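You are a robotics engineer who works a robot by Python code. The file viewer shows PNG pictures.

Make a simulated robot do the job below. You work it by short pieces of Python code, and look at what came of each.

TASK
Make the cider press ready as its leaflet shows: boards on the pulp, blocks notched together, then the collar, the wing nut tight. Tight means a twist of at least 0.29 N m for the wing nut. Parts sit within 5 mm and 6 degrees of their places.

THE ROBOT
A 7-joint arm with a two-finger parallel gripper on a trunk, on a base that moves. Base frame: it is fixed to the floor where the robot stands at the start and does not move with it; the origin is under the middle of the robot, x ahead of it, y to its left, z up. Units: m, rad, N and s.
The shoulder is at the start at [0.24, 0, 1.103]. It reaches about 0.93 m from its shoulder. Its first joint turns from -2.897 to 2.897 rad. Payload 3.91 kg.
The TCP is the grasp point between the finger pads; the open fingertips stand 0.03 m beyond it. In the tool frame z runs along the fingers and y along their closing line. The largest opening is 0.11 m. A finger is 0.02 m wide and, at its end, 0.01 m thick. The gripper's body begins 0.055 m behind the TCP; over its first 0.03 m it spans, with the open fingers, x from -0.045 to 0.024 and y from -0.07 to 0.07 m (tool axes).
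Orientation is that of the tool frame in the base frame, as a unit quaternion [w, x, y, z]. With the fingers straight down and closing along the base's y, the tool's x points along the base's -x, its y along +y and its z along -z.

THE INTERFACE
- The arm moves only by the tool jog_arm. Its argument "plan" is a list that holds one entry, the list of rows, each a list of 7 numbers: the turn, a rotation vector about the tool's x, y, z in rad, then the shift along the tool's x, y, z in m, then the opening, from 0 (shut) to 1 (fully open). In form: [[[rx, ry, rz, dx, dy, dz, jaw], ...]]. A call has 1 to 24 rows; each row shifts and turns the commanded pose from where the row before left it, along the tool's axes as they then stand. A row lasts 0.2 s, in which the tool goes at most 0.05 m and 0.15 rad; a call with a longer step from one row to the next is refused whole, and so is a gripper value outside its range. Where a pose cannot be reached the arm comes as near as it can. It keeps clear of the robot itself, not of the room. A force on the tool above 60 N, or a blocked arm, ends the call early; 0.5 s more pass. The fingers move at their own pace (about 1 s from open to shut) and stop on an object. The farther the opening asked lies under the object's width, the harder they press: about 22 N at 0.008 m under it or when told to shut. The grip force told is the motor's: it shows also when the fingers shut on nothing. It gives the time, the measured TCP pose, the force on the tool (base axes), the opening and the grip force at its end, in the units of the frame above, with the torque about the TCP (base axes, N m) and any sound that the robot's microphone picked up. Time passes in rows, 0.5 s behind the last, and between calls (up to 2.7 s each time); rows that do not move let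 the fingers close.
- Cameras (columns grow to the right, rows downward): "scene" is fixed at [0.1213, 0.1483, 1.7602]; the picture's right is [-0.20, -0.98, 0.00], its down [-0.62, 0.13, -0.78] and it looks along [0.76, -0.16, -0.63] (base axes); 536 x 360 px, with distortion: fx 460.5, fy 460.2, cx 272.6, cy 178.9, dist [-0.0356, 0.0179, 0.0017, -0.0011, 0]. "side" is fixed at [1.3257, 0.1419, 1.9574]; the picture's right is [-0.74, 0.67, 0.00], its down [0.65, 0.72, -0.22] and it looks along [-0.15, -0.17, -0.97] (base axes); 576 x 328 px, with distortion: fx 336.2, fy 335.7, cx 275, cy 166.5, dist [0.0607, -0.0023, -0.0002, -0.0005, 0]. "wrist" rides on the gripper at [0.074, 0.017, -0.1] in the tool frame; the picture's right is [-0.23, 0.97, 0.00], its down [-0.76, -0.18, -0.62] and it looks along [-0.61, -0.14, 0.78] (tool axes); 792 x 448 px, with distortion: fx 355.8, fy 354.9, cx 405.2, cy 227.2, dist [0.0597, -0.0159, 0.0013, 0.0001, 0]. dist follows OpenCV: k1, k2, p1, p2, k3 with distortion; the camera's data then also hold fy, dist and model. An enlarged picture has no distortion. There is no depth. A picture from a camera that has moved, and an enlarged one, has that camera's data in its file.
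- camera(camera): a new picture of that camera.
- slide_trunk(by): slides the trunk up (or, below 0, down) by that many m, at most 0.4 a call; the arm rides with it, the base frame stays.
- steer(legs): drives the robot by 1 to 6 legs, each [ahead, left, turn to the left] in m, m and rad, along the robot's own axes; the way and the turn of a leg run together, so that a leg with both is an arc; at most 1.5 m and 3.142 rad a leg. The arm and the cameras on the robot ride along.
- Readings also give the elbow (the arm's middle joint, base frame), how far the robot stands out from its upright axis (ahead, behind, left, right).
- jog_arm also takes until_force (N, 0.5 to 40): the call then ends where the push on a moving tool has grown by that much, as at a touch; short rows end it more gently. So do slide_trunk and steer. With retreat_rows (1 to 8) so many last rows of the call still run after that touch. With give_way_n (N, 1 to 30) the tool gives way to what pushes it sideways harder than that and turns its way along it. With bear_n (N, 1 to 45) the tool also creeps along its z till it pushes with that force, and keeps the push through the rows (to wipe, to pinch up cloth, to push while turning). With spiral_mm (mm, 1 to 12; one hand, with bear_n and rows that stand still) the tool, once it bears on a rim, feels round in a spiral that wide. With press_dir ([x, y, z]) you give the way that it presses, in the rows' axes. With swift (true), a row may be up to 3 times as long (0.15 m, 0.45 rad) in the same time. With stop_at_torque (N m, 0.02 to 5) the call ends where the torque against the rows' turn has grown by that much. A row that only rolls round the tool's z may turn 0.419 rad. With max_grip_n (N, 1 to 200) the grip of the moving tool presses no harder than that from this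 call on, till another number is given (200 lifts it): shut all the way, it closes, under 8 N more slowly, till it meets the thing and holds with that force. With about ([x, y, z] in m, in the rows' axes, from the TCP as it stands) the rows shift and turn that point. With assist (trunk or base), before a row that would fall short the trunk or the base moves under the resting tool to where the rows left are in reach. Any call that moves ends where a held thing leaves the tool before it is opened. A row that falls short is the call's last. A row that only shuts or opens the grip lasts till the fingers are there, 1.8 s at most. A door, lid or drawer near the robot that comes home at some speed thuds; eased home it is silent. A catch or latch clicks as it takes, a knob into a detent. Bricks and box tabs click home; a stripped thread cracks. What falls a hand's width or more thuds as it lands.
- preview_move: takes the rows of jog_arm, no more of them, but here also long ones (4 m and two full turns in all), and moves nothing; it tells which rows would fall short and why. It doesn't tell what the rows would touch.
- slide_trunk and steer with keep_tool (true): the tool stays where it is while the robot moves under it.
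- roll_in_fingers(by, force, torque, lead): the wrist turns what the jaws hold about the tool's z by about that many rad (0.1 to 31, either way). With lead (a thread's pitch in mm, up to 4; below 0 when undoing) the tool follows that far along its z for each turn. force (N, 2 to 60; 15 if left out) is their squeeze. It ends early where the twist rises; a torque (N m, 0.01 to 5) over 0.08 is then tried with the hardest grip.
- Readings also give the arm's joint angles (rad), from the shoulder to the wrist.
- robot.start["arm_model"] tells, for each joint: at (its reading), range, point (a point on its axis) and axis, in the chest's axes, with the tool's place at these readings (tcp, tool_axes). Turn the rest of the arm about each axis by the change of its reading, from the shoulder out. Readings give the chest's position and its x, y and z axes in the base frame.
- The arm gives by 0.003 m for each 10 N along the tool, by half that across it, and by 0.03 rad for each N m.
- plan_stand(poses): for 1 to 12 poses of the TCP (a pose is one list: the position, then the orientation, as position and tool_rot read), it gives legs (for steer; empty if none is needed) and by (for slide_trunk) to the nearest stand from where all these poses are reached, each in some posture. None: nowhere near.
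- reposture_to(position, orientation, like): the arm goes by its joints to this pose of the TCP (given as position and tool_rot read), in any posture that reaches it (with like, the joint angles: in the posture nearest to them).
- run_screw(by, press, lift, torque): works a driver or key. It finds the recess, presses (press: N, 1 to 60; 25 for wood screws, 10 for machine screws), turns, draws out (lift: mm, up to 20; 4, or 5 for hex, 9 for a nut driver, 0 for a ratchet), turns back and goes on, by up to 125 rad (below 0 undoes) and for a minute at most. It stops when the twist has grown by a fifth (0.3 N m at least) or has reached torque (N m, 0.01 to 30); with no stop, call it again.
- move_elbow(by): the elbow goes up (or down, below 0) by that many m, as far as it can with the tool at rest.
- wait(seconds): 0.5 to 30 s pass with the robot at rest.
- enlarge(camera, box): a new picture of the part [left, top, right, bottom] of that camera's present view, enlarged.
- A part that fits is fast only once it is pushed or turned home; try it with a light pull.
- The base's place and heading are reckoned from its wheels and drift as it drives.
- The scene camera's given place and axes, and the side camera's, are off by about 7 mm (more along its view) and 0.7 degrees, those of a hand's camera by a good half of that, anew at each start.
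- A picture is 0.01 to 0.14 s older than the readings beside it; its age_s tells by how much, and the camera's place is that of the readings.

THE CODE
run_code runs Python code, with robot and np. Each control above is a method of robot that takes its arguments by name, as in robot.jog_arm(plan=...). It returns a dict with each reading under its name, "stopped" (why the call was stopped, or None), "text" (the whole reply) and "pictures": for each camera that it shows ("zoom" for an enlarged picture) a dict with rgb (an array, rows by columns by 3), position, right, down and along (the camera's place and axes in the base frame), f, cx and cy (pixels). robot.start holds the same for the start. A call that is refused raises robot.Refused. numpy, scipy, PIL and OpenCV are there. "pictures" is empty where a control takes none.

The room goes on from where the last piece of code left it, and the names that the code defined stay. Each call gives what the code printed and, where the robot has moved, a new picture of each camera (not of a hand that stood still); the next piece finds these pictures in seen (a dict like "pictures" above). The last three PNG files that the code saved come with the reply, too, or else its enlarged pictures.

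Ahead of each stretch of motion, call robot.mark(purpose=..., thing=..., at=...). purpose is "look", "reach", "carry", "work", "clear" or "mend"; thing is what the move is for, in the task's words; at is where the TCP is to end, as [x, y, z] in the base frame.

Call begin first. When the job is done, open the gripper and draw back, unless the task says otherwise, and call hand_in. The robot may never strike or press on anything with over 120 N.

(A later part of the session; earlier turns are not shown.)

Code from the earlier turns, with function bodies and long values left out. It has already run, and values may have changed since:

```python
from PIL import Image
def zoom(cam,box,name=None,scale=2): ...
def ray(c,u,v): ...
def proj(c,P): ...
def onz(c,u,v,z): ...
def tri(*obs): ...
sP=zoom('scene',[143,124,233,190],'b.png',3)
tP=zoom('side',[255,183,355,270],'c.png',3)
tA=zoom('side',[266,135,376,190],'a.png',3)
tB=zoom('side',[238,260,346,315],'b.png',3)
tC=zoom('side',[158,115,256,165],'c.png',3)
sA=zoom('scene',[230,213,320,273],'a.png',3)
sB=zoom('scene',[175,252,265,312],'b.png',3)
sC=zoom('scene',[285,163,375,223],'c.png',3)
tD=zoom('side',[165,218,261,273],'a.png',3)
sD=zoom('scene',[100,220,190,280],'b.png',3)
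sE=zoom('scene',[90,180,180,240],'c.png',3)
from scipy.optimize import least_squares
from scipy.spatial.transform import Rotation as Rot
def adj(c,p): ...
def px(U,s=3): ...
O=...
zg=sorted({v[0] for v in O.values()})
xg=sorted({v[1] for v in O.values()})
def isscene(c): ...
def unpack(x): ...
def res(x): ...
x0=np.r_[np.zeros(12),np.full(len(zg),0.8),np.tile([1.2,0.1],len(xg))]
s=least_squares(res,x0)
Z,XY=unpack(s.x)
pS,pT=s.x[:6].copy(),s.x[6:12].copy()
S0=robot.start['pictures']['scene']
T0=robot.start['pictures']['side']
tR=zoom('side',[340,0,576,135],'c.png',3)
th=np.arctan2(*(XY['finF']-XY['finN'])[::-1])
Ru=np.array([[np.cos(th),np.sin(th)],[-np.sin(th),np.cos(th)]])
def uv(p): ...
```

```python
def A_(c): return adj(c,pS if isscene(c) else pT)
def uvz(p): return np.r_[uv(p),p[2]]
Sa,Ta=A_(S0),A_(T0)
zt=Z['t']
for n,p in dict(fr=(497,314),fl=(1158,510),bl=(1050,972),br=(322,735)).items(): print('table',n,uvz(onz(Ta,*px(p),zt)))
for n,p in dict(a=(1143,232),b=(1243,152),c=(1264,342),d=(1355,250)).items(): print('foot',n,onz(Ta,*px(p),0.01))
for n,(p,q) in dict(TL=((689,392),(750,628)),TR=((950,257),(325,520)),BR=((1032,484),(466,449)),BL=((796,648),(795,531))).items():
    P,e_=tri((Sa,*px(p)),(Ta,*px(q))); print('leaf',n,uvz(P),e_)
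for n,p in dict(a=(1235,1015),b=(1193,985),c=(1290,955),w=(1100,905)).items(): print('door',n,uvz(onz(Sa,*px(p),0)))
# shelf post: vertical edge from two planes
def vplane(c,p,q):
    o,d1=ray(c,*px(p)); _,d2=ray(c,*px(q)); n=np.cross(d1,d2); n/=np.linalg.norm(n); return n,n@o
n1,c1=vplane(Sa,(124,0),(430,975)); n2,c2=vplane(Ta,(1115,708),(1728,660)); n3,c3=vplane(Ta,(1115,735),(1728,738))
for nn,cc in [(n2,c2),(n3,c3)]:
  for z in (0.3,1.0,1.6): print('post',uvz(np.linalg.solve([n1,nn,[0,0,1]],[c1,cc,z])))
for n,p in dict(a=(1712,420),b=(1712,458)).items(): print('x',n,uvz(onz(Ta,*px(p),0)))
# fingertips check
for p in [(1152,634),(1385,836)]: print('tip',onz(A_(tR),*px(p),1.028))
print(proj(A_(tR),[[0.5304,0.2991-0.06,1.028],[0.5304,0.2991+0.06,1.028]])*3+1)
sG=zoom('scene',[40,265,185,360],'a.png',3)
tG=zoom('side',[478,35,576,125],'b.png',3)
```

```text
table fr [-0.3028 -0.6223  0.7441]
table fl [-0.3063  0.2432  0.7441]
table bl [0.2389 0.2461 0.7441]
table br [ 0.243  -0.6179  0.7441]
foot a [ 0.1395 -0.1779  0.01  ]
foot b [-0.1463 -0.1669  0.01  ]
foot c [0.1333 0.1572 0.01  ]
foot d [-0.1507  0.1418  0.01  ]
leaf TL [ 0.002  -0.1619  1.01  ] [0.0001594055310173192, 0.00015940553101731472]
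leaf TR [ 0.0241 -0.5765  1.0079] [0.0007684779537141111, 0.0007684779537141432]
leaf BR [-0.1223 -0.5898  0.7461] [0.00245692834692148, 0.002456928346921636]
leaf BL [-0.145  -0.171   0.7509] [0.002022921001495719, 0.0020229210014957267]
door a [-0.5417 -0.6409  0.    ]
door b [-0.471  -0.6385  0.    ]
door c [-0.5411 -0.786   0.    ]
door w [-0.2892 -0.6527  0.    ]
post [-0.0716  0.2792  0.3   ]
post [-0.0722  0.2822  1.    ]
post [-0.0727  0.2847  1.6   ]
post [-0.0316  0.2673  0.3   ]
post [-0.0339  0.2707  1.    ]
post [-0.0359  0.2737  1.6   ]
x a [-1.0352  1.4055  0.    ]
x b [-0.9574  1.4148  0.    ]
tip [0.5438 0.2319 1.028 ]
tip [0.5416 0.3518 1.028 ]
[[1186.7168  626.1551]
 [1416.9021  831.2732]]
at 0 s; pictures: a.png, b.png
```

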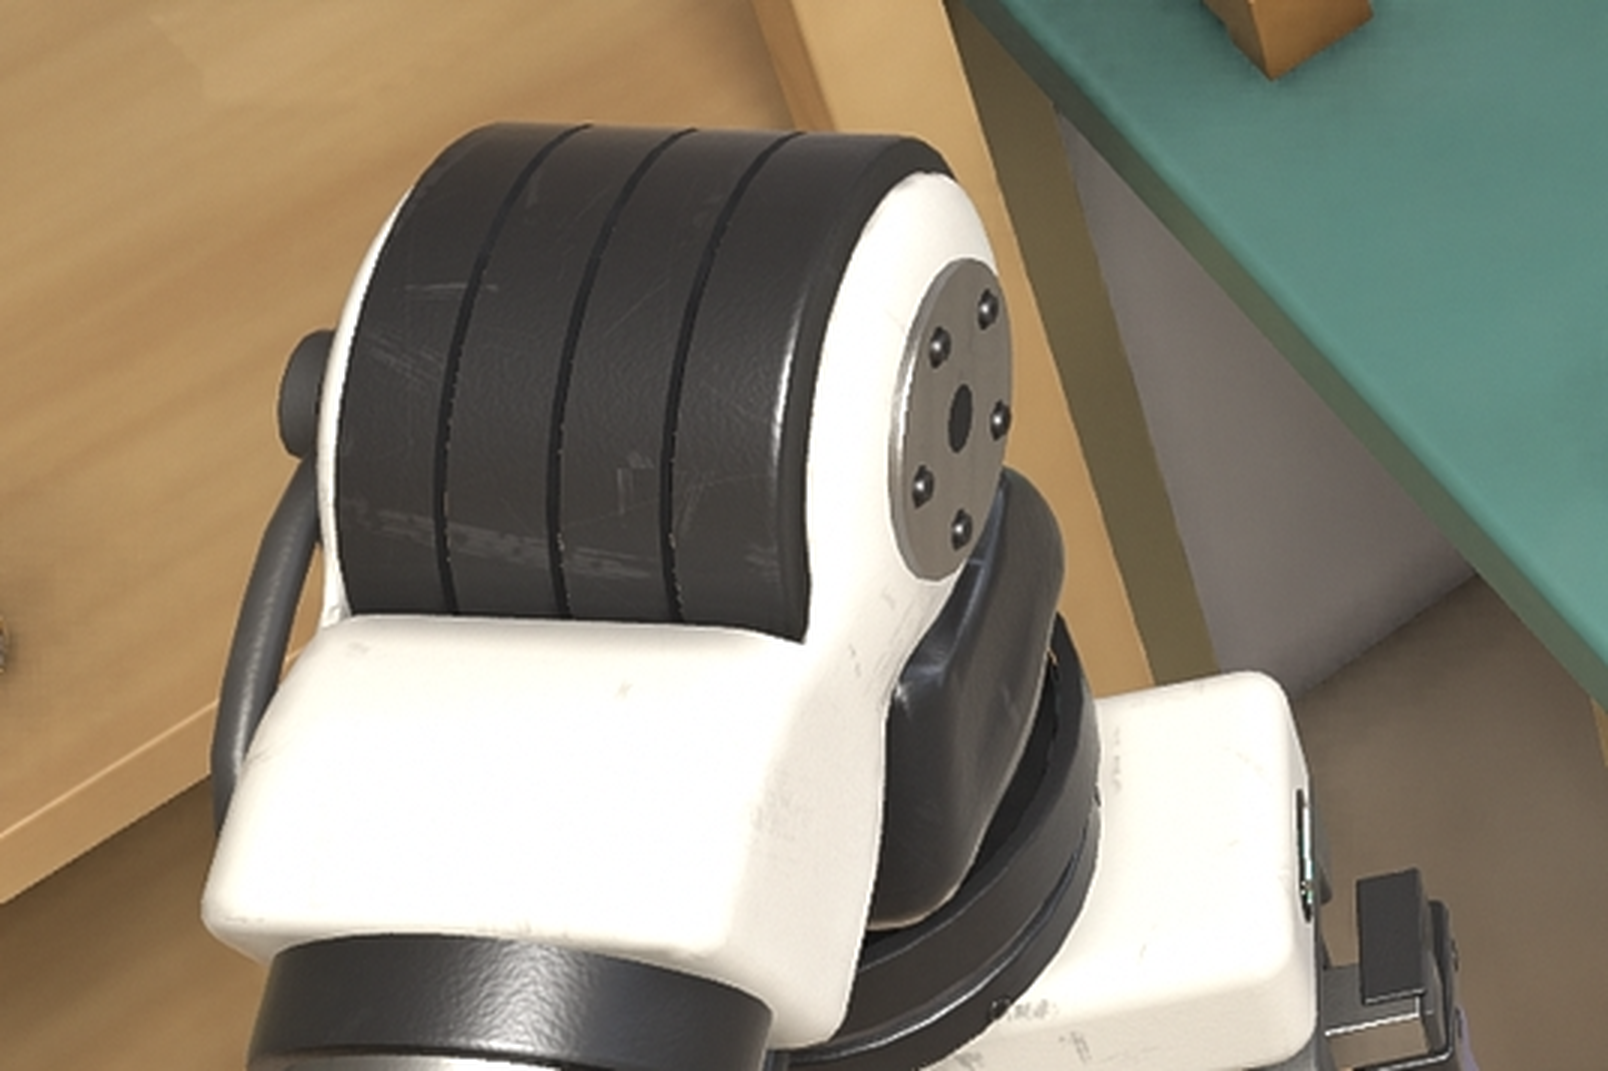

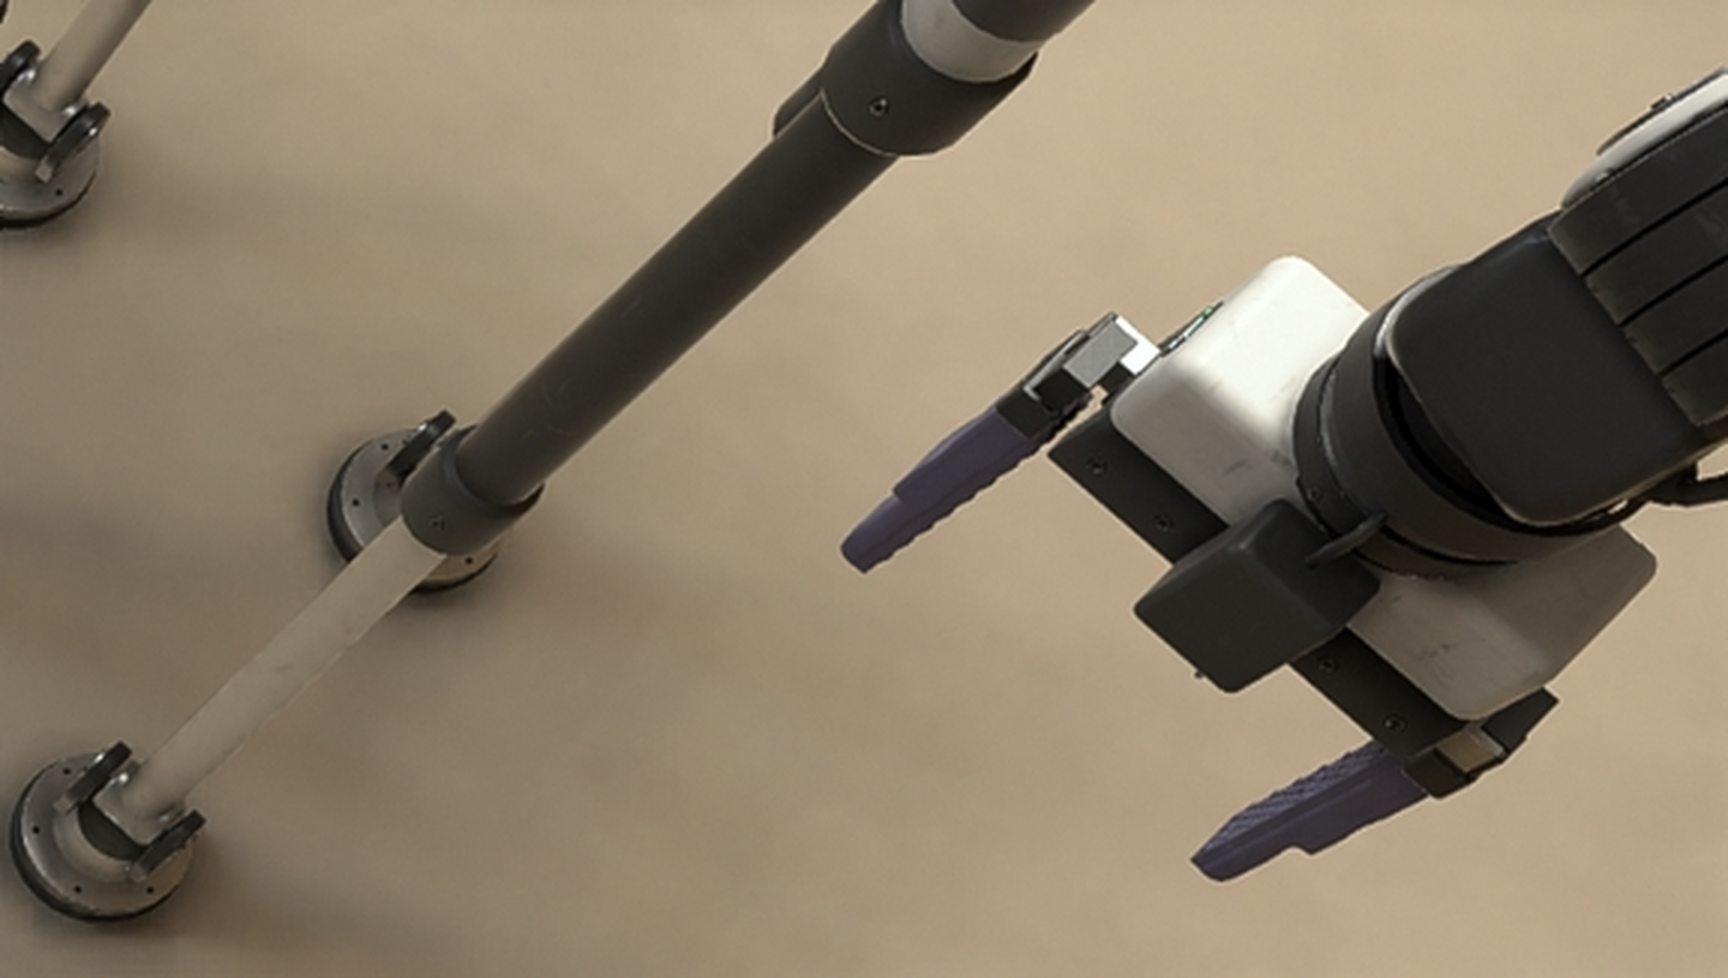

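```python
W0=robot.start['pictures']['wrist']
wA=zoom('wrist',[320,235,480,325],'a.png',3)
tW=zoom('side',[20,205,164,287],'b.png',3)
sW=zoom('scene',[215,0,365,100],'c.png',3)
for p in [(1300,695),(1475,577)]: print('wallfloor',uvz(onz(A_(sG),*px(p),0)))
print(uvz(Ta['position']))
```

```text
wallfloor [0.2568 0.125  0.    ]
wallfloor [0.2554 0.0431 0.    ]
[ 0.0744 -0.0686  1.9568]
at 0 s; pictures: b.png, c.png
```

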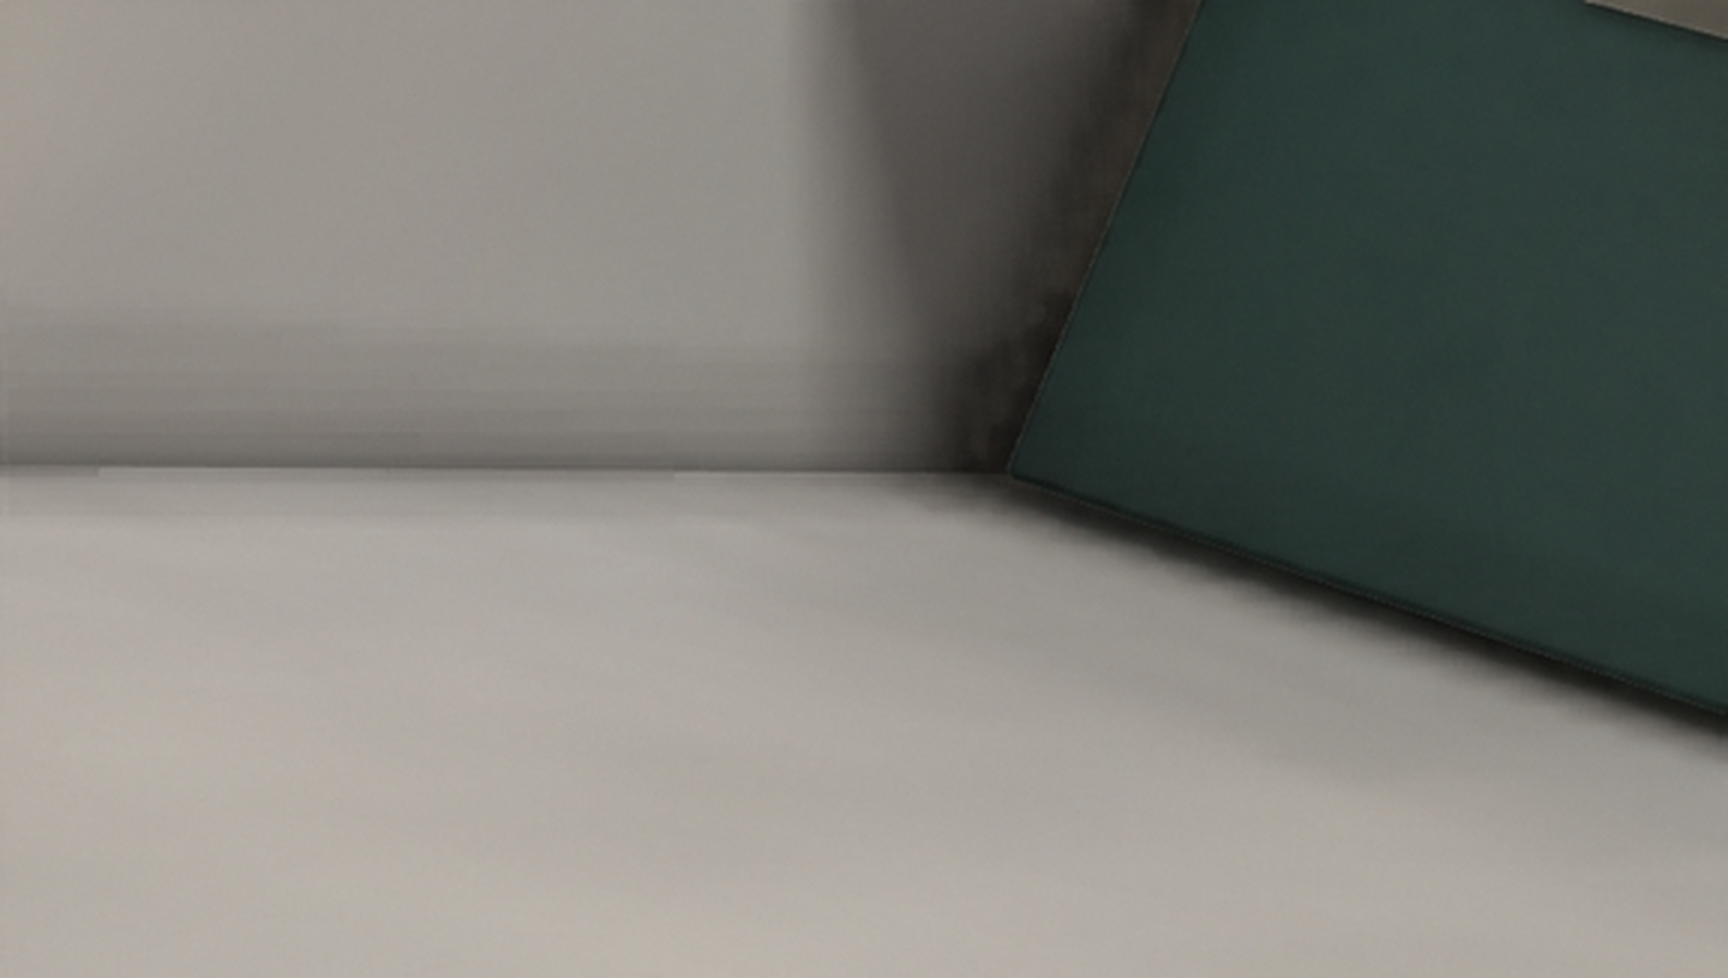

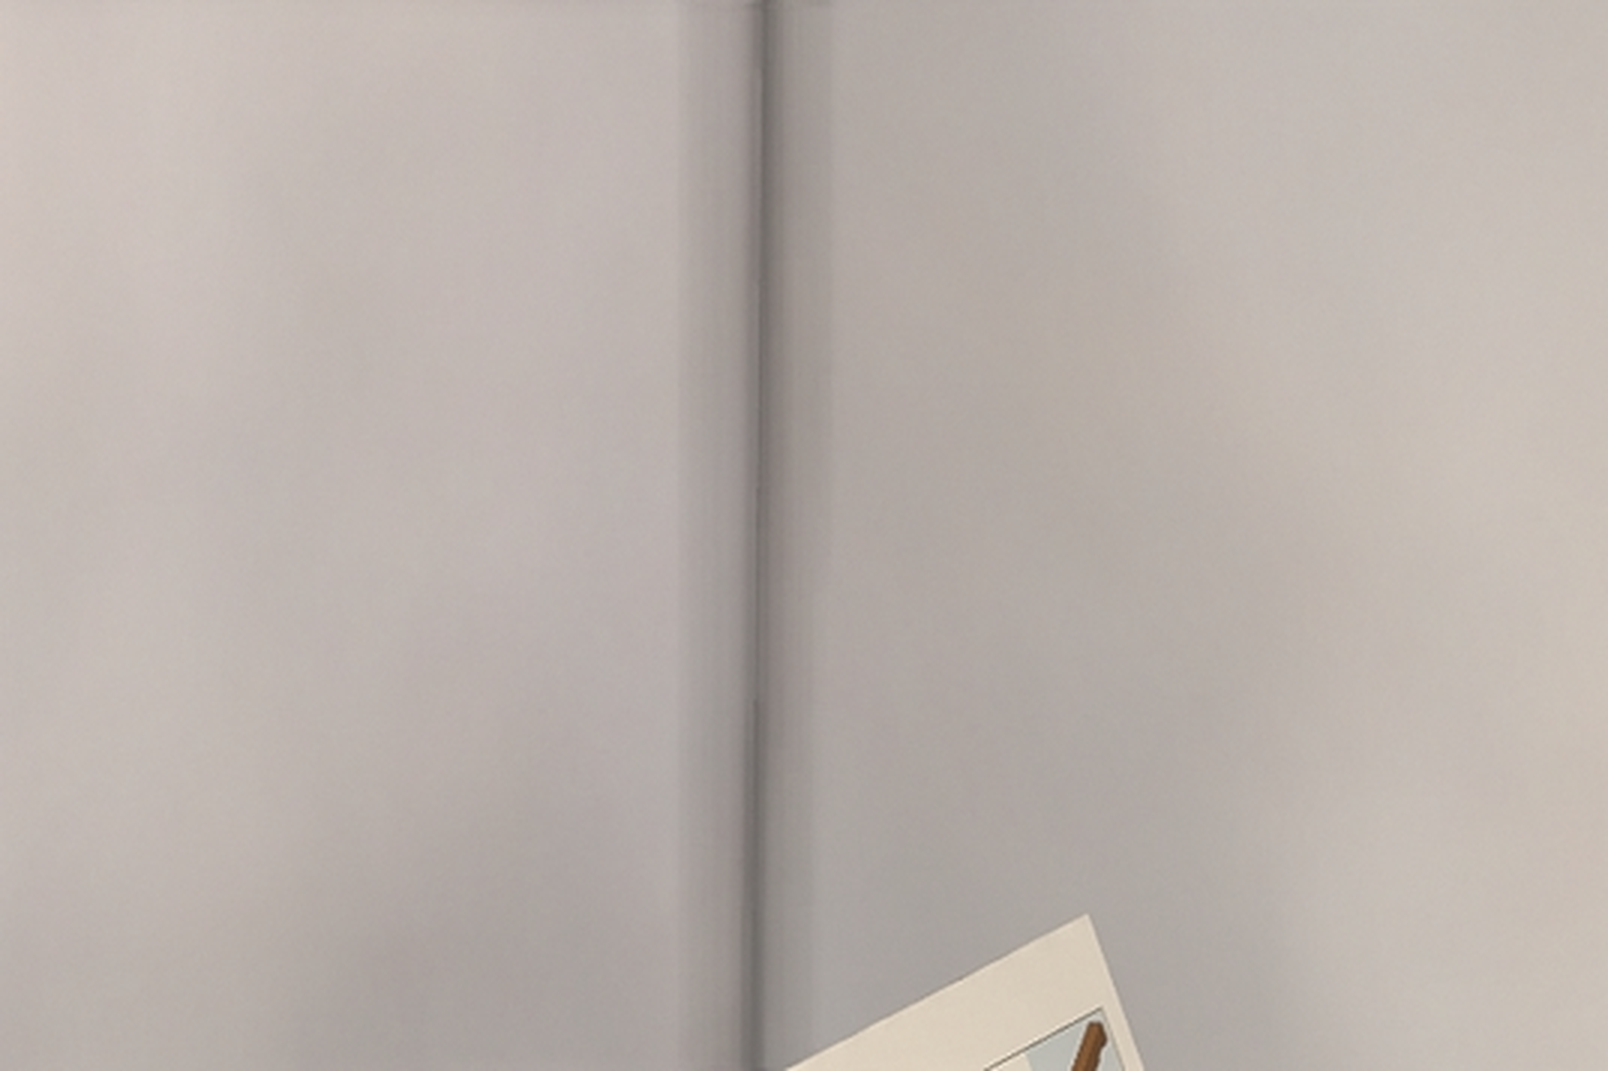

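```python
n1,c1=vplane(A_(sW),(767,0),(754,1060)); n2,c2=vplane(A_(tW),(100,467),(950,472))
for z in (0.8,1.0,1.4): print('corner',uvz(np.linalg.solve([n1,n2,[0,0,1]],[c1,c2,z])))
for p in [(0,487),(1440,975)]: print('tableback',uvz(onz(A_(tB),*px(p),zt)))
for p in [(1022,535),(1602,712)]: print('wing',uvz(onz(A_(tB),*px(p),Z['nut']-0.003)))
for p in [(1222,628),(1408,628),(1269,628),(1361,628)]: print('hub',uvz(onz(A_(tB),*px(p),Z['nut'])))
for p in [(1276,543),(1450,543),(1315,543),(1410,543)]: print('colhub',uvz(onz(A_(tC),*px(p),Z['col'])))
for p in [(1146,573),(1602,573)]: print('coldisc',uvz(onz(A_(tC),*px(p),zt+0.007)))
# basket
for p in [(1236,514),(1283,514),(489,465),(446,465),(897,884),(897,925),(831,118),(831,76)]:
    P=uvz(onz(A_(tP),*px(p),0.993)); print('stave',P,np.hypot(*P[:2]))
for z in [0.96,0.965,0.97]: print(z,proj(A_(sP),[*XY['sp'],z])*3+1, proj(A_(sP),[*XY['finF'],z])*3+1)
AM=robot.start['arm_model']; Q0=np.array(AM['at']); PT=np.array(AM['point']); AX=np.array(AM['axis']); AX/=np.linalg.norm(AX,axis=1)[:,None]; RG=np.array(AM['range'])
def fk(q):
    R=np.eye(3); t=np.zeros(3); pts=[]; axs=[]
    for i in range(7):
        pts.append(R@PT[i]+t); axs.append(R@AX[i])
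        Ri=Rot.from_rotvec(AX[i]*(q[i]-Q0[i])).as_matrix()
        t=t+R@(PT[i]-Ri@PT[i]); R=R@Ri
    return R@np.array(AM['tcp'])+t, R@np.array(AM['tool_axes']).T, np.array(pts), np.array(axs)
print(fk(np.zeros(7)))
Image.fromarray(wA['rgb']).resize((792*2,wA['rgb'].shape[0]*2),Image.LANCZOS).save('a.png')
```

```text
corner [ 0.251  -0.6462  0.8   ]
corner [ 0.2513 -0.6467  1.    ]
corner [ 0.252  -0.6477  1.4   ]
tableback [ 0.2437 -0.1428  0.7441]
tableback [0.2452 0.1748 0.7441]
wing [0.1857 0.0644 0.7681]
wing [0.1831 0.1885 0.7681]
hub [0.1905 0.1086 0.7711]
hub [0.179  0.1453 0.7711]
hub [0.1876 0.1179 0.7711]
hub [0.1819 0.136  0.7711]
colhub [-0.2249 -0.3291  0.7715]
colhub [-0.2358 -0.2947  0.7715]
colhub [-0.2274 -0.3214  0.7715]
colhub [-0.2333 -0.3026  0.7715]
coldisc [-0.2157 -0.3574  0.7511]
coldisc [-0.2445 -0.266   0.7511]
stave [-0.0221  0.0904  0.993 ] 0.09305735147668788
stave [-0.0256  0.1016  0.993 ] 0.10477418507979379
stave [ 0.0223 -0.0911  0.993 ] 0.09378298209260343
stave [ 0.0255 -0.1014  0.993 ] 0.10451672829362241
stave [0.0887 0.0344 0.993 ] 0.09518655489578293
stave [0.098  0.0371 0.993 ] 0.10478111658069543
stave [-0.0873 -0.0342  0.993 ] 0.09376674319640854
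stave [-0.0977 -0.0372  0.993 ] 0.10457003996529204
0.96 [[800.5425 679.944 ]] [[557.3239 498.6929]]
0.965 [[797.1633 657.6295]] [[553.509  476.6955]]
0.97 [[793.7683 635.2113]] [[549.677  454.5993]]
(array([ 0.1001, -0.    , -0.925 ]), array([[-1.    , -0.0001,  0.0001],
       [-0.0001,  1.    ,  0.    ],
       [-0.0001,  0.    , -1.    ]]), array([[ 0.1   ,  0.    ,  0.1   ],
       [ 0.1   ,  0.    ,  0.    ],
       [ 0.1   ,  0.    , -0.108 ],
       [ 0.1353,  0.    , -0.36  ],
       [ 0.1   ,  0.    , -0.4752],
       [ 0.1001, -0.    , -0.72  ],
       [ 0.1001,  0.    , -0.79  ]]), array([[ 0.    ,  0.    , -1.    ],
       [ 0.0001, -1.    ,  0.    ],
       [ 0.    ,  0.    , -1.    ],
       [ 0.    , -1.    ,  0.    ],
       [ 0.    , -0.    , -1.    ],
       [ 0.    , -1.    , -0.    ],
       [ 0.0001,  0.    , -1.    ]]))
at 0 s; pictures: a.png
```

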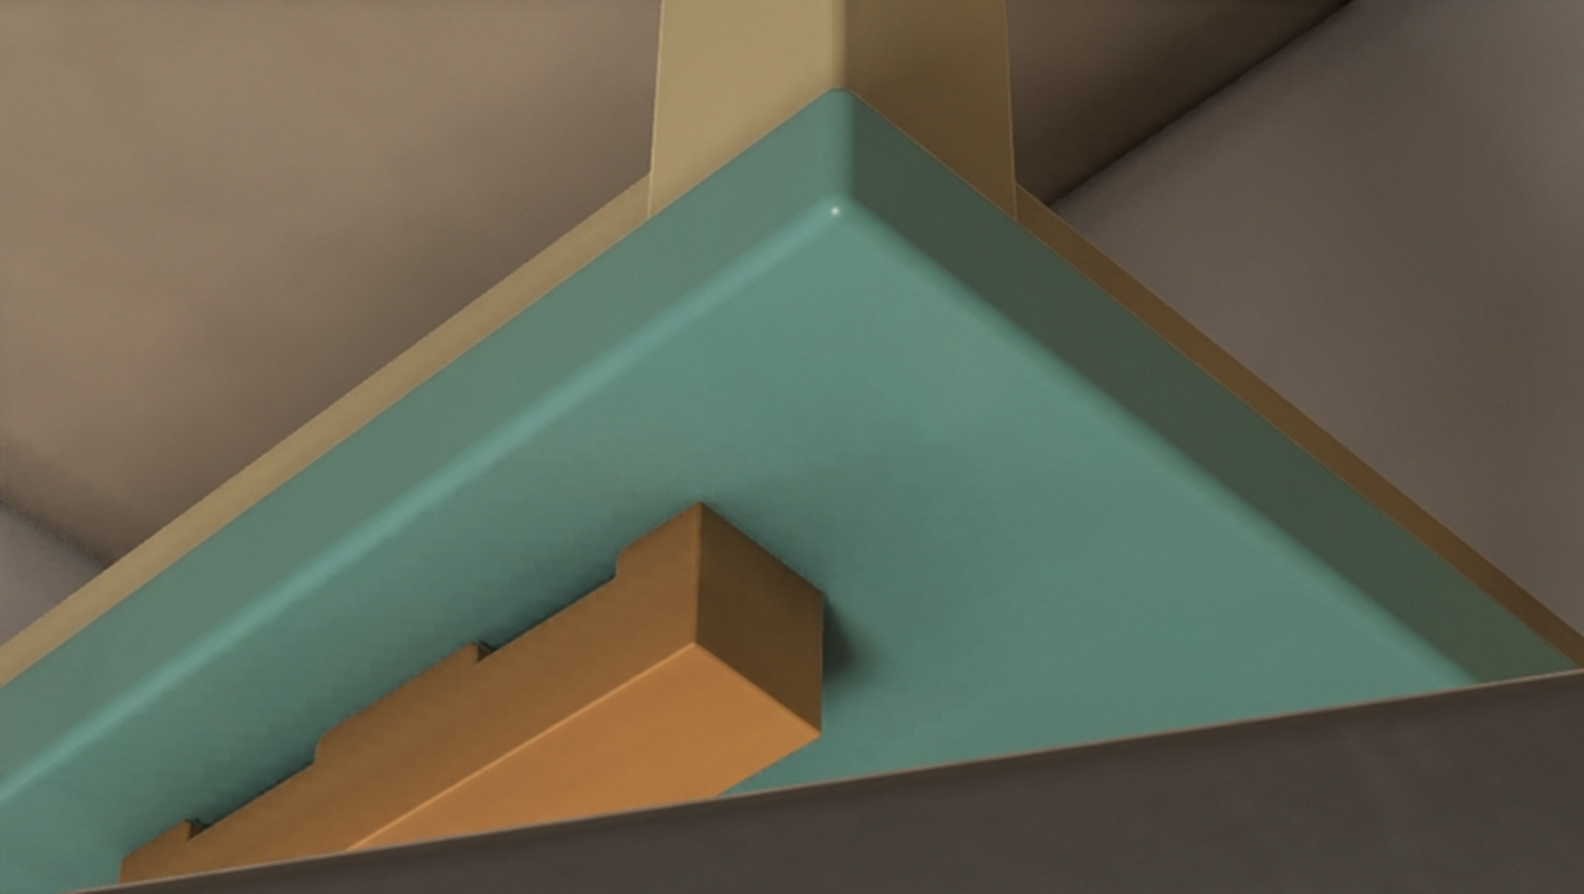

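```python
LF=np.array([[0.002,-0.162,1.01],[0.024,-0.58,1.01],[-0.145,-0.171,0.747]])
def cyl(P,r,z):
    a_=np.hypot(P[:,0],P[:,1])-r; b_=P[:,2]-z
    return np.where((a_>0)&(b_>0),np.hypot(a_,b_),np.maximum(a_,b_))
def two(a_,b_): return np.where((a_>0)&(b_>0),np.hypot(a_,b_),np.maximum(a_,b_))
def sdf(P,stack=1.035):
    e1=LF[1]-LF[0]; e2=LF[2]-LF[0]; D=P-LF[0]
    s1=np.clip(D@e1/(e1@e1),0,1); s2=np.clip(D@e2/(e2@e2),0,1)
    return dict(leaf=np.linalg.norm(D-s1[:,None]*e1-s2[:,None]*e2,axis=1)-0.003,wall=0.251-P[:,0],rwall=two(P[:,1]+0.638,-0.545-P[:,0]),
      shelf=two(0.268-P[:,1],-0.076-P[:,0]),basket=cyl(P,0.107,0.995),tray=cyl(P,0.127,0.82),spindle=cyl(P,0.008,1.084),stack=cyl(P,0.092,stack))
def Rdown(camdir):  # tool pointing down, tool x (camera side) at this heading
    x=np.array([np.cos(camdir),np.sin(camdir),0]); z=np.array([0,0,-1.]); return np.stack([x,np.cross(z,x),z],1)
LL=np.hypot(0.36,0.0353); DL=np.arctan2(0.0353,0.36)
def Rz(a): return Rot.from_rotvec([0,0,a]).as_matrix()
def Ry(a): return Rot.from_rotvec([0,a,0]).as_matrix()
def wrap(a): return (a+np.pi)%(2*np.pi)-np.pi
def ik(S,hd,p,R,sw):
    # sw: 0 elbow up, + to the left
    Wc=p-0.205*R[:,2]; d=Wc-S; D=np.linalg.norm(d)
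    if D>2*LL*0.994: return None
    n=d/D; up=np.array([0,0,1.])-n[2]*n; up/=np.linalg.norm(up); lf=np.cross(up,n); e=np.cos(sw)*up+np.sin(sw)*lf
    al=np.arccos(D/2/LL); ua=np.cos(al+DL)*n+np.sin(al+DL)*e; fa=np.cos(al+DL)*n-np.sin(al+DL)*e
    q1=wrap(-(np.arctan2(ua[1],ua[0])-hd)); q2=np.arccos(-ua[2]); R2=Rz(hd-q1)@Ry(-q2)
    f=R2.T@fa; q3=-np.arctan2(f[1],f[0]); q4=2*(al+DL); R4=R2@Rz(-q3)@Ry(-q4)
    t=R4.T@R[:,2]; q5=-np.arctan2(t[1],t[0]); q6=np.arccos(-t[2]); R6=R4@Rz(-q5)@Ry(-q6)
    x=-R6.T@R[:,0]; q7=-np.arctan2(x[1],x[0])
    return np.array([q1,q2,q3,q4,q5,q6,q7]),dict(S=S,E=S+LL*(np.cos(al)*n+np.sin(al)*e),Eu=S+0.36*ua,Ef=Wc-0.36*fa,W=Wc,p=p,R=R)
for sw in [1.5,1.6,1.7,1.8]: print(ik(np.array([0.1,0,0]),0,np.array(AM['tcp']),Rdown(np.pi),sw)[0])
def armclear(g,stack=1.035):
    t=np.linspace(0,1,13)[:,None]
    P=np.vstack([g['S']+t*(g['Eu']-g['S']),g['Ef']+t*(g['W']-g['Ef']),g['E'][None],g['W'][None]]); r=np.r_[np.full(13,0.05),np.full(13,0.043),0.06,0.05]
    d=sdf(P,stack); d.pop('wall'); k=min(d,key=lambda k:(d[k]-r).min()); return (d[k]-r).min(),k
poses=dict(A=([-0.22,-0.097,0.793],0,0.9),B=([0.165,-0.279,0.793],np.pi,0.9),L1=([-0.21,-0.47,0.791],-np.pi/2,0.9),L2=([0.186,-0.07,0.791],-np.pi/2,1.0),
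 U1=([-0.26,0.13,0.786],-np.pi/2,1.02),U2=([-0.04,0.197,0.786],0,1.02),col=([-0.23,-0.312,0.784],-np.pi/2,1.035),nut=([0.185,0.127,0.78],-np.pi/2,1.035),top=([0,0,1.145],0,1.035),plA=([0,-0.06,1.013],-np.pi/2,0.9))
def best(S,hd,n,sws=np.radians(np.arange(-100,101,5))):
    p,cd,st=poses[n]; b=(-9,None,None)
    for sw in sws:
        o=ik(S,hd,np.array(p),Rdown(cd),sw)
        if o is None: continue
        q,g=o
        if np.all(q[:6]>RG[:6,0]+0.03) and np.all(q[:6]<RG[:6,1]-0.03):
            c_,k=armclear(g,st)
            if c_>b[0]+1e-4 and sw>0: b=(c_,k,round(np.degrees(sw)))
    return b
for su in [-0.28,-0.33,-0.38,-0.43]:
  for sv in [-0.25,-0.15,-0.05,0.05]:
    S=np.array([su,sv,1.165]); print(su,sv,' '.join(f"{n}:{b[0]*1000:.0f}{(b[1] or '')[:3]}@{b[2]}" for n in poses for b in [best(S,0,n)]))
```

```text
[-1.8523  1.8212  1.2924  2.0079  1.2235  1.7076  2.9267]
[-1.8266  1.7407  1.244   2.0079  1.2724  1.7876  2.8995]
[-1.7973  1.6615  1.1941  2.0079  1.3201  1.8688  2.8759]
[-1.7642  1.5839  1.1421  2.0079  1.3671  1.9509  2.8558]
-0.28 -0.25 A:-9000@None B:100lea@35 L1:110lea@45 L2:31bas@35 U1:134bas@35 U2:21she@35 col:-9000@None nut:21sta@40 top:201she@70 plA:94spi@60
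-0.28 -0.15 A:-9000@None B:104lea@35 L1:118rwa@35 L2:35bas@35 U1:134bas@40 U2:21she@35 col:-9000@None nut:49sta@35 top:150she@70 plA:94spi@60
-0.28 -0.05 A:-9000@None B:104lea@35 L1:118rwa@35 L2:38bas@35 U1:-9000@None U2:16she@100 col:132lea@40 nut:6she@35 top:70she@70 plA:15she@60
-0.28 0.05 A:-9000@None B:104lea@40 L1:118rwa@35 L2:40bas@35 U1:-9000@None U2:-4she@100 col:146lea@35 nut:-40she@35 top:-24she@70 plA:-62she@60
-0.33 -0.25 A:-9000@None B:91lea@35 L1:118rwa@40 L2:27bas@35 U1:134bas@35 U2:21she@35 col:-9000@None nut:6sta@40 top:197she@70 plA:94spi@60
-0.33 -0.15 A:-9000@None B:96lea@35 L1:118rwa@35 L2:30bas@35 U1:134bas@40 U2:21she@35 col:-9000@None nut:37sta@40 top:147she@70 plA:94spi@60
-0.33 -0.05 A:-9000@None B:97lea@35 L1:118rwa@35 L2:32bas@35 U1:-9000@None U2:13she@100 col:135lea@40 nut:25she@35 top:76she@70 plA:39she@60
-0.33 0.05 A:-9000@None B:92spi@35 L1:118rwa@35 L2:34bas@35 U1:-9000@None U2:-6she@100 col:146lea@35 nut:-24she@35 top:-4she@70 plA:-39she@60
-0.38 -0.25 A:-9000@None B:80lea@35 L1:118rwa@40 L2:22bas@35 U1:134bas@35 U2:21she@35 col:-9000@None nut:-17sta@40 top:196she@70 plA:94spi@60
-0.38 -0.15 A:-9000@None B:84lea@35 L1:118rwa@35 L2:24bas@35 U1:134bas@40 U2:21she@35 col:119lea@45 nut:21sta@40 top:149she@70 plA:94spi@60
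-0.38 -0.05 A:-9000@None B:83lea@35 L1:118rwa@35 L2:26bas@35 U1:-9000@None U2:12she@100 col:142lea@40 nut:34she@40 top:86she@70 plA:64she@60
-0.38 0.05 A:-9000@None B:59spi@40 L1:118rwa@35 L2:26bas@35 U1:-9000@None U2:-6she@100 col:146lea@35 nut:-21she@40 top:17she@70 plA:-13she@60
-0.43 -0.25 A:83bas@40 B:64lea@35 L1:118rwa@35 L2:14spi@40 U1:134bas@35 U2:21she@40 col:-9000@None nut:-9000@None top:202she@65 plA:94spi@55
-0.43 -0.15 A:-9000@None B:65lea@40 L1:118rwa@35 L2:7spi@40 U1:134bas@40 U2:21she@35 col:145lea@40 nut:-4sta@40 top:154she@70 plA:94spi@60
-0.43 -0.05 A:-9000@None B:61lea@40 L1:118rwa@35 L2:14spi@40 U1:134bas@40 U2:12she@100 col:146lea@40 nut:33sta@65 top:98she@70 plA:89she@60
-0.43 0.05 A:68bas@40 B:43lea@40 L1:118rwa@35 L2:17bas@40 U1:-9000@None U2:-4she@100 col:146lea@35 nut:6she@40 top:39she@70 plA:23she@60
at 0 s; pictures: none, as the robot has not moved
```

```python
def show(r):
    print(r['text'][:1500])
def toB(p): # table frame -> base frame (first estimate)
    return np.r_[XY['sp']+Ru.T@np.array(p[:2]),p[2]]
goal=toB([-0.78,-0.10,0])[:2]
V=np.array([[np.sin(th),-(1-np.cos(th))],[1-np.cos(th),np.sin(th)]])/th
leg=np.linalg.solve(V,goal); print(goal,leg)
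robot.mark(purpose='reach',thing='board',at=[float(x) for x in toB([-0.22,-0.097,0.793])])
r=robot.slide_trunk(by=0.06); show(r)
r=robot.steer(legs=[[float(leg[0]),float(leg[1]),float(th)]]); show(r); last=r
```

```text
[ 0.6083 -0.3207] [ 0.5072 -0.4767]
time_s: 1.4
position: [0.5315, 0.3006, 1.1165]
tool_rot: [0.0, 0.0, 1.0, 0.0]
contact_force: [-0.6, -0.1, 0.0]
ft_torque: [0.0, 0.0, -0.01]
grip_width: 0.1099
finger_force: 0.2
joint angles: [-1.787, 1.641, 1.178, 2.007, 1.332, 1.892, 2.869]
elbow: [0.1947, 0.3591, 1.2029]
trunk travel left (down, up): [-0.678, 0.004]
robot x, y, heading: [-0.0014, -0.0006, 0.002]
stands out: [0.575, 0.34, 0.42, 0.34]
chest position: [0.1411, -0.0004, 1.1617]
chest axes: [[1.0, 0.0, -0.0001], [0.0, 1.0, 0.0], [0.0001, 0.0, 1.0]]
time_s: 5.7
position: [0.9054, 0.2138, 1.1183]
tool_rot: [0.001, -0.266, 0.964, 0.0]
contact_force: [-0.8, -0.3, -0.3]
ft_torque: [-0.03, -0.01, -0.03]
grip_width: 0.1099
finger_force: 0.1
joint angles: [-1.787, 1.641, 1.178, 2.007, 1.332, 1.892, 2.869]
elbow: [0.5887, 0.0926, 1.2006]
trunk travel left (down, up): [-0.677, 0.005]
robot x, y, heading: [0.6025, -0.3162, 0.542]
stands out: [0.575, 0.34, 0.421, 0.34]
chest position: [0.7225, -0.2434, 1.1629]
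chest axes: [[0.859, 0.5119, 0.0004], [-0.5119, 0.859, -0.0005], [-0.0006, 0.0002, 1.0]]
at 6 s; pictures: scene, wrist, side
```

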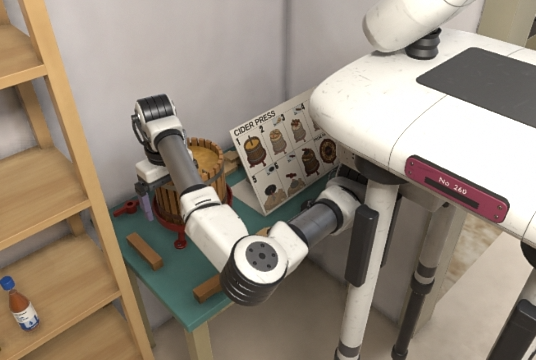

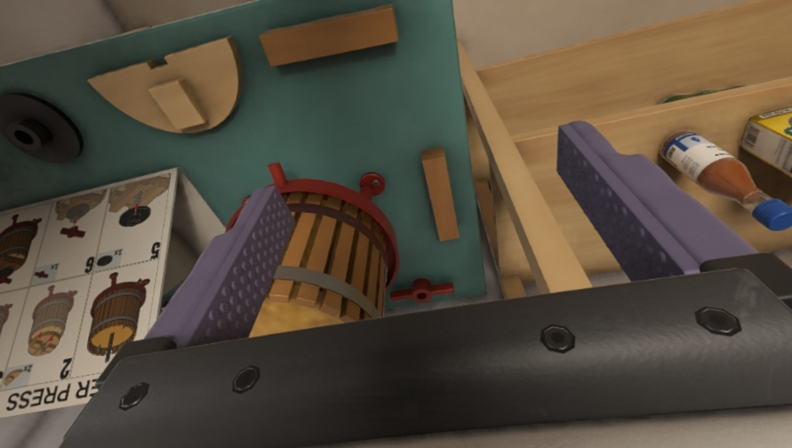

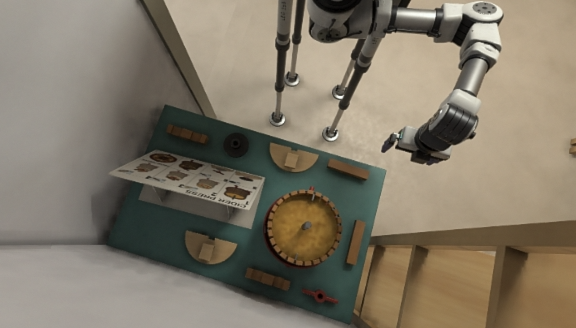

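```python
def Rq(q): return Rot.from_quat([q[1],q[2],q[3],q[0]]).as_matrix()
for k in seen: print(k,{a_:b_ for a_,b_ in seen[k].items() if a_ in('position','right','down','along')})
def rel(r,c):
    R=Rq(r['tool_rot']); return R.T@(np.array(c['position'])-r['position']), R.T@np.stack([c['right'],c['down'],c['along']],1)
print(rel(robot.start,W0)); print(rel(last,seen['wrist'])); print(last['tool_rot'])
w1=seen['wrist']
w1A=zoom('wrist',[0,20,264,170],'a.png',2)
w1B=zoom('wrist',[230,0,430,110],'b.png',2)
w1C=zoom('wrist',[220,135,530,310],'c.png',2)
```

```text
scene {'position': array([0.1213, 0.1483, 1.7602]), 'right': array([-0.2031, -0.9792,  0.    ]), 'down': array([-0.6158,  0.1277, -0.7775]), 'along': array([ 0.7613, -0.1579, -0.6289])}
wrist {'position': array([0.8335, 0.1912, 1.2178]), 'right': array([-0.3039,  0.9527,  0.0012]), 'down': array([0.7447, 0.2367, 0.6242]), 'along': array([ 0.5943,  0.1906, -0.7813])}
side {'position': array([1.3257, 0.1419, 1.9574]), 'right': array([-0.7437,  0.6685,  0.    ]), 'down': array([ 0.6517,  0.725 , -0.2229]), 'along': array([-0.149 , -0.1658, -0.9748])}
(array([ 0.0739,  0.0167, -0.0992]), array([[-0.2266, -0.7612, -0.6076],
       [ 0.9739, -0.1774, -0.1409],
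       [-0.0005, -0.6238,  0.7816]]))
(array([ 0.0731,  0.0174, -0.0997]), array([[-0.2277, -0.7619, -0.6064],
       [ 0.9737, -0.179 , -0.1407],
       [-0.0013, -0.6226,  0.7825]]))
[0.001, -0.266, 0.964, 0.0]
at 6 s; pictures: a.png, b.png, c.png
```

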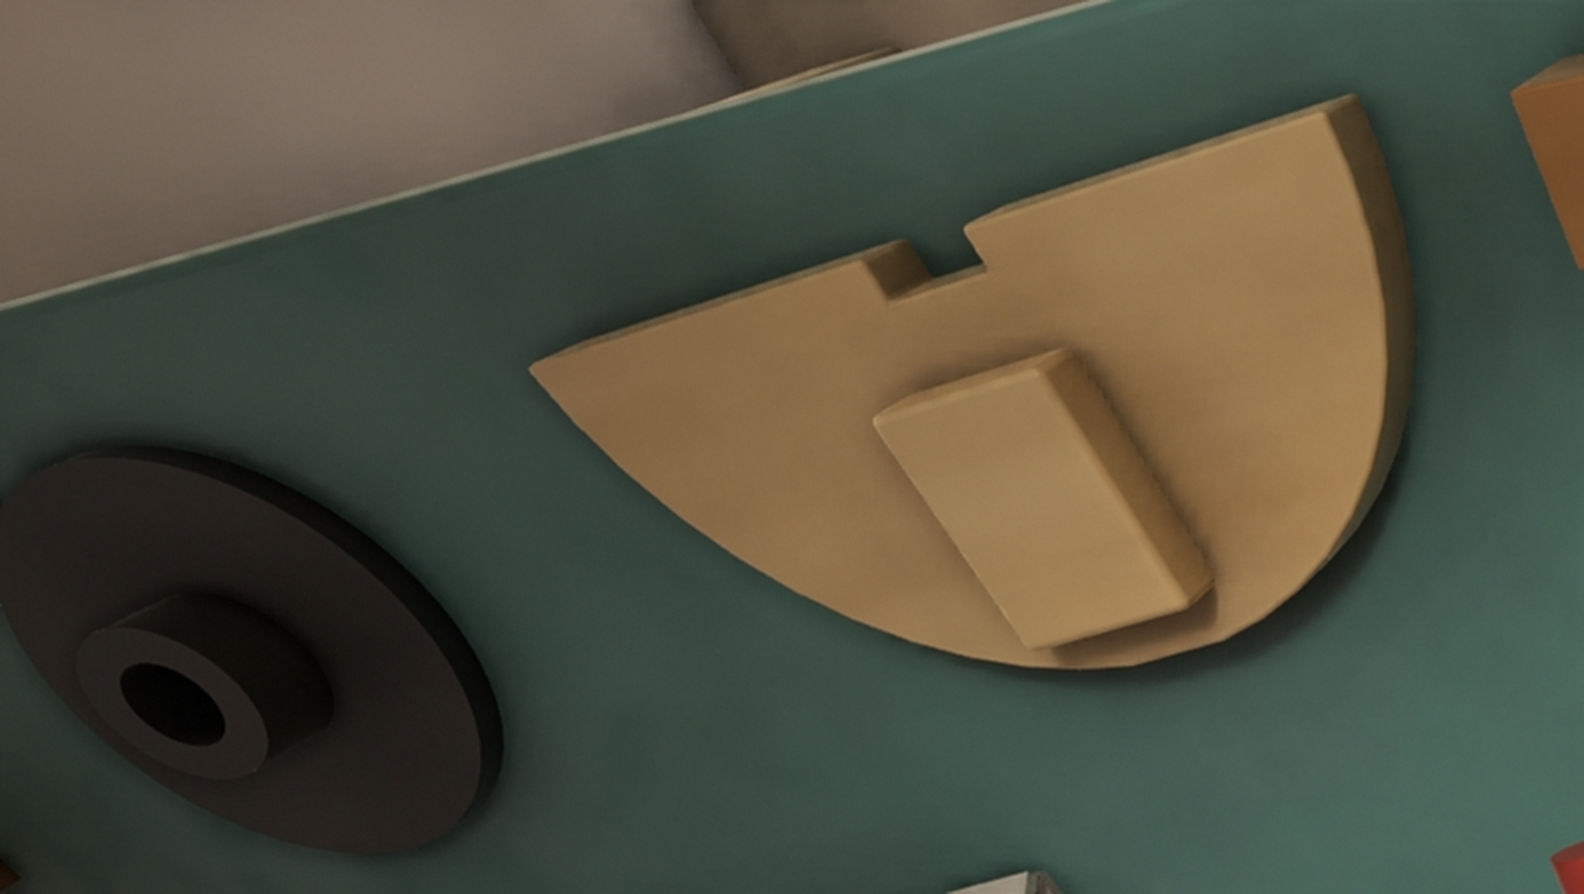

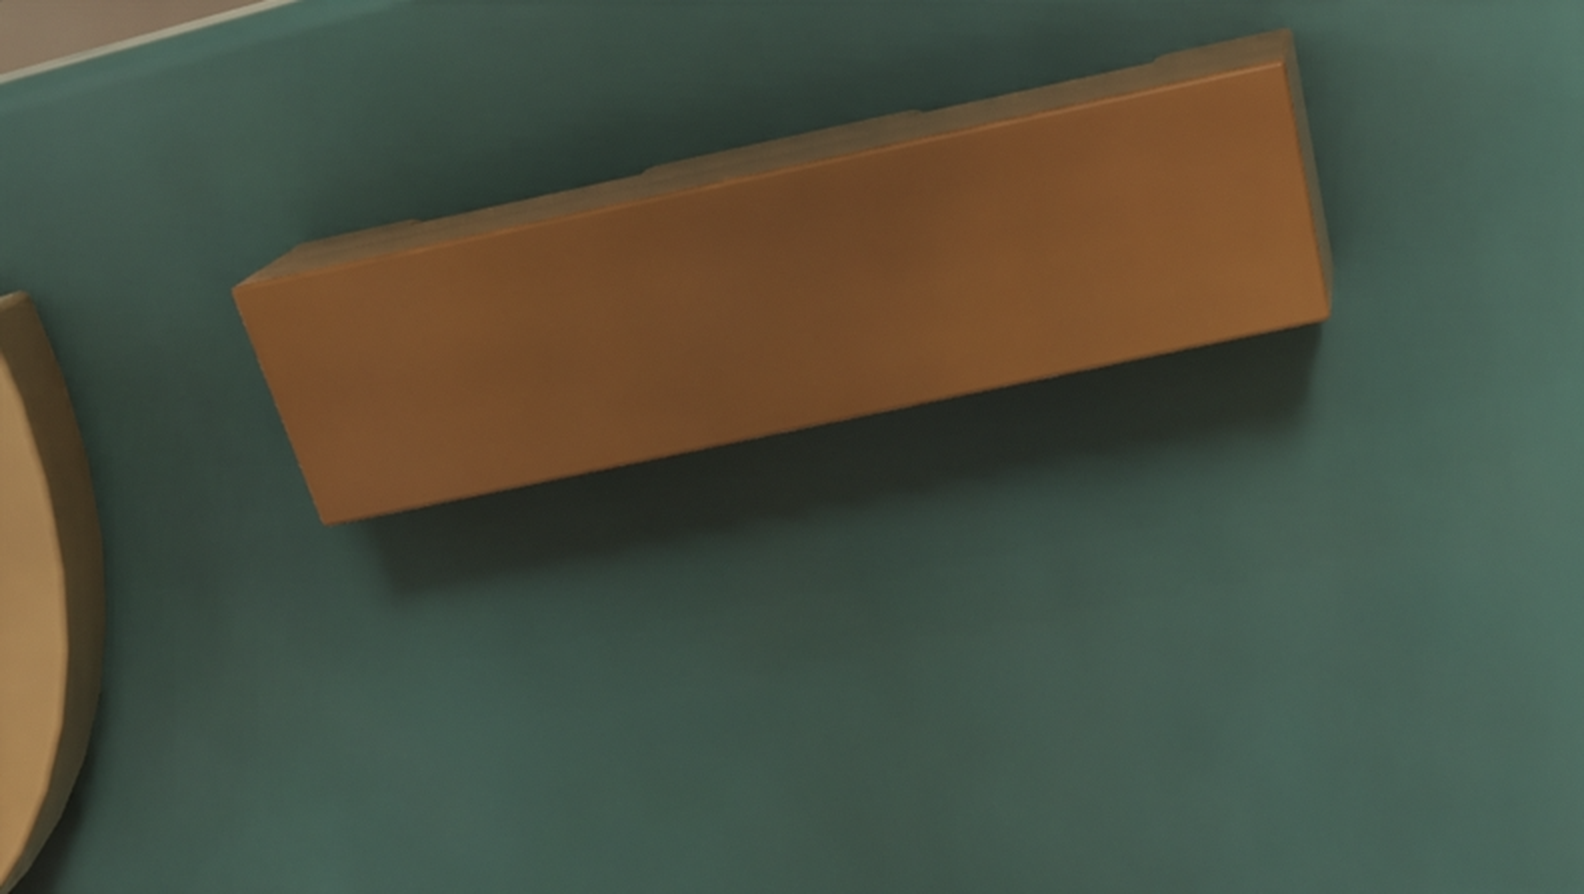

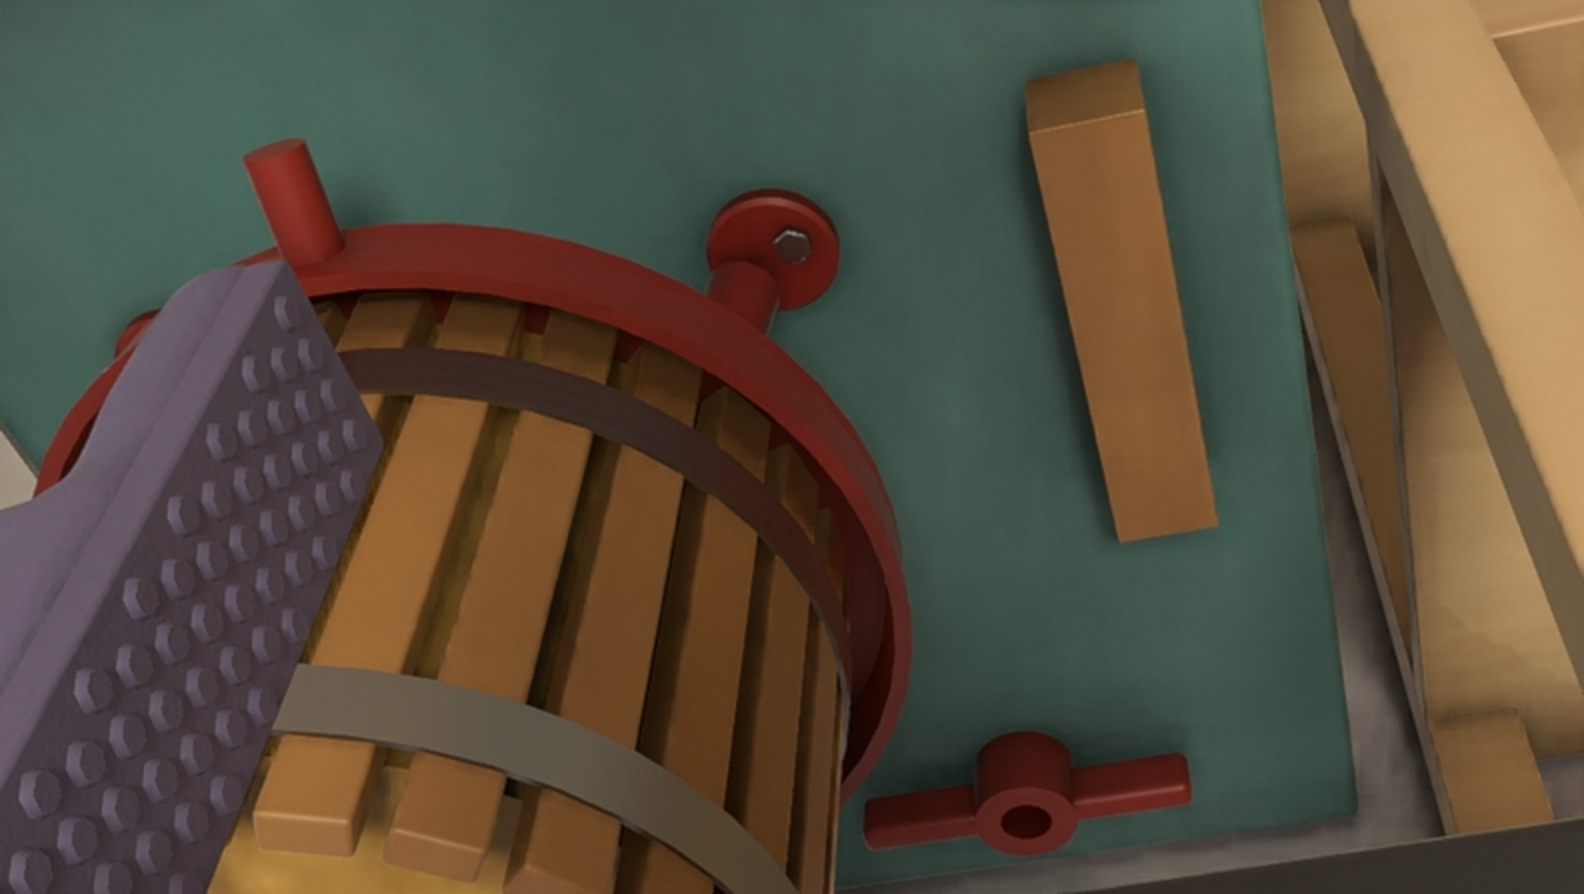

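```python
s1G=zoom('scene',[90,85,260,230],'a.png',3)
t1G=zoom('side',[370,85,500,175],'b.png',3)
w1F=zoom('wrist',[520,105,700,205],'c.png',2)
```

```text
at 6 s; pictures: a.png, b.png, c.png
```

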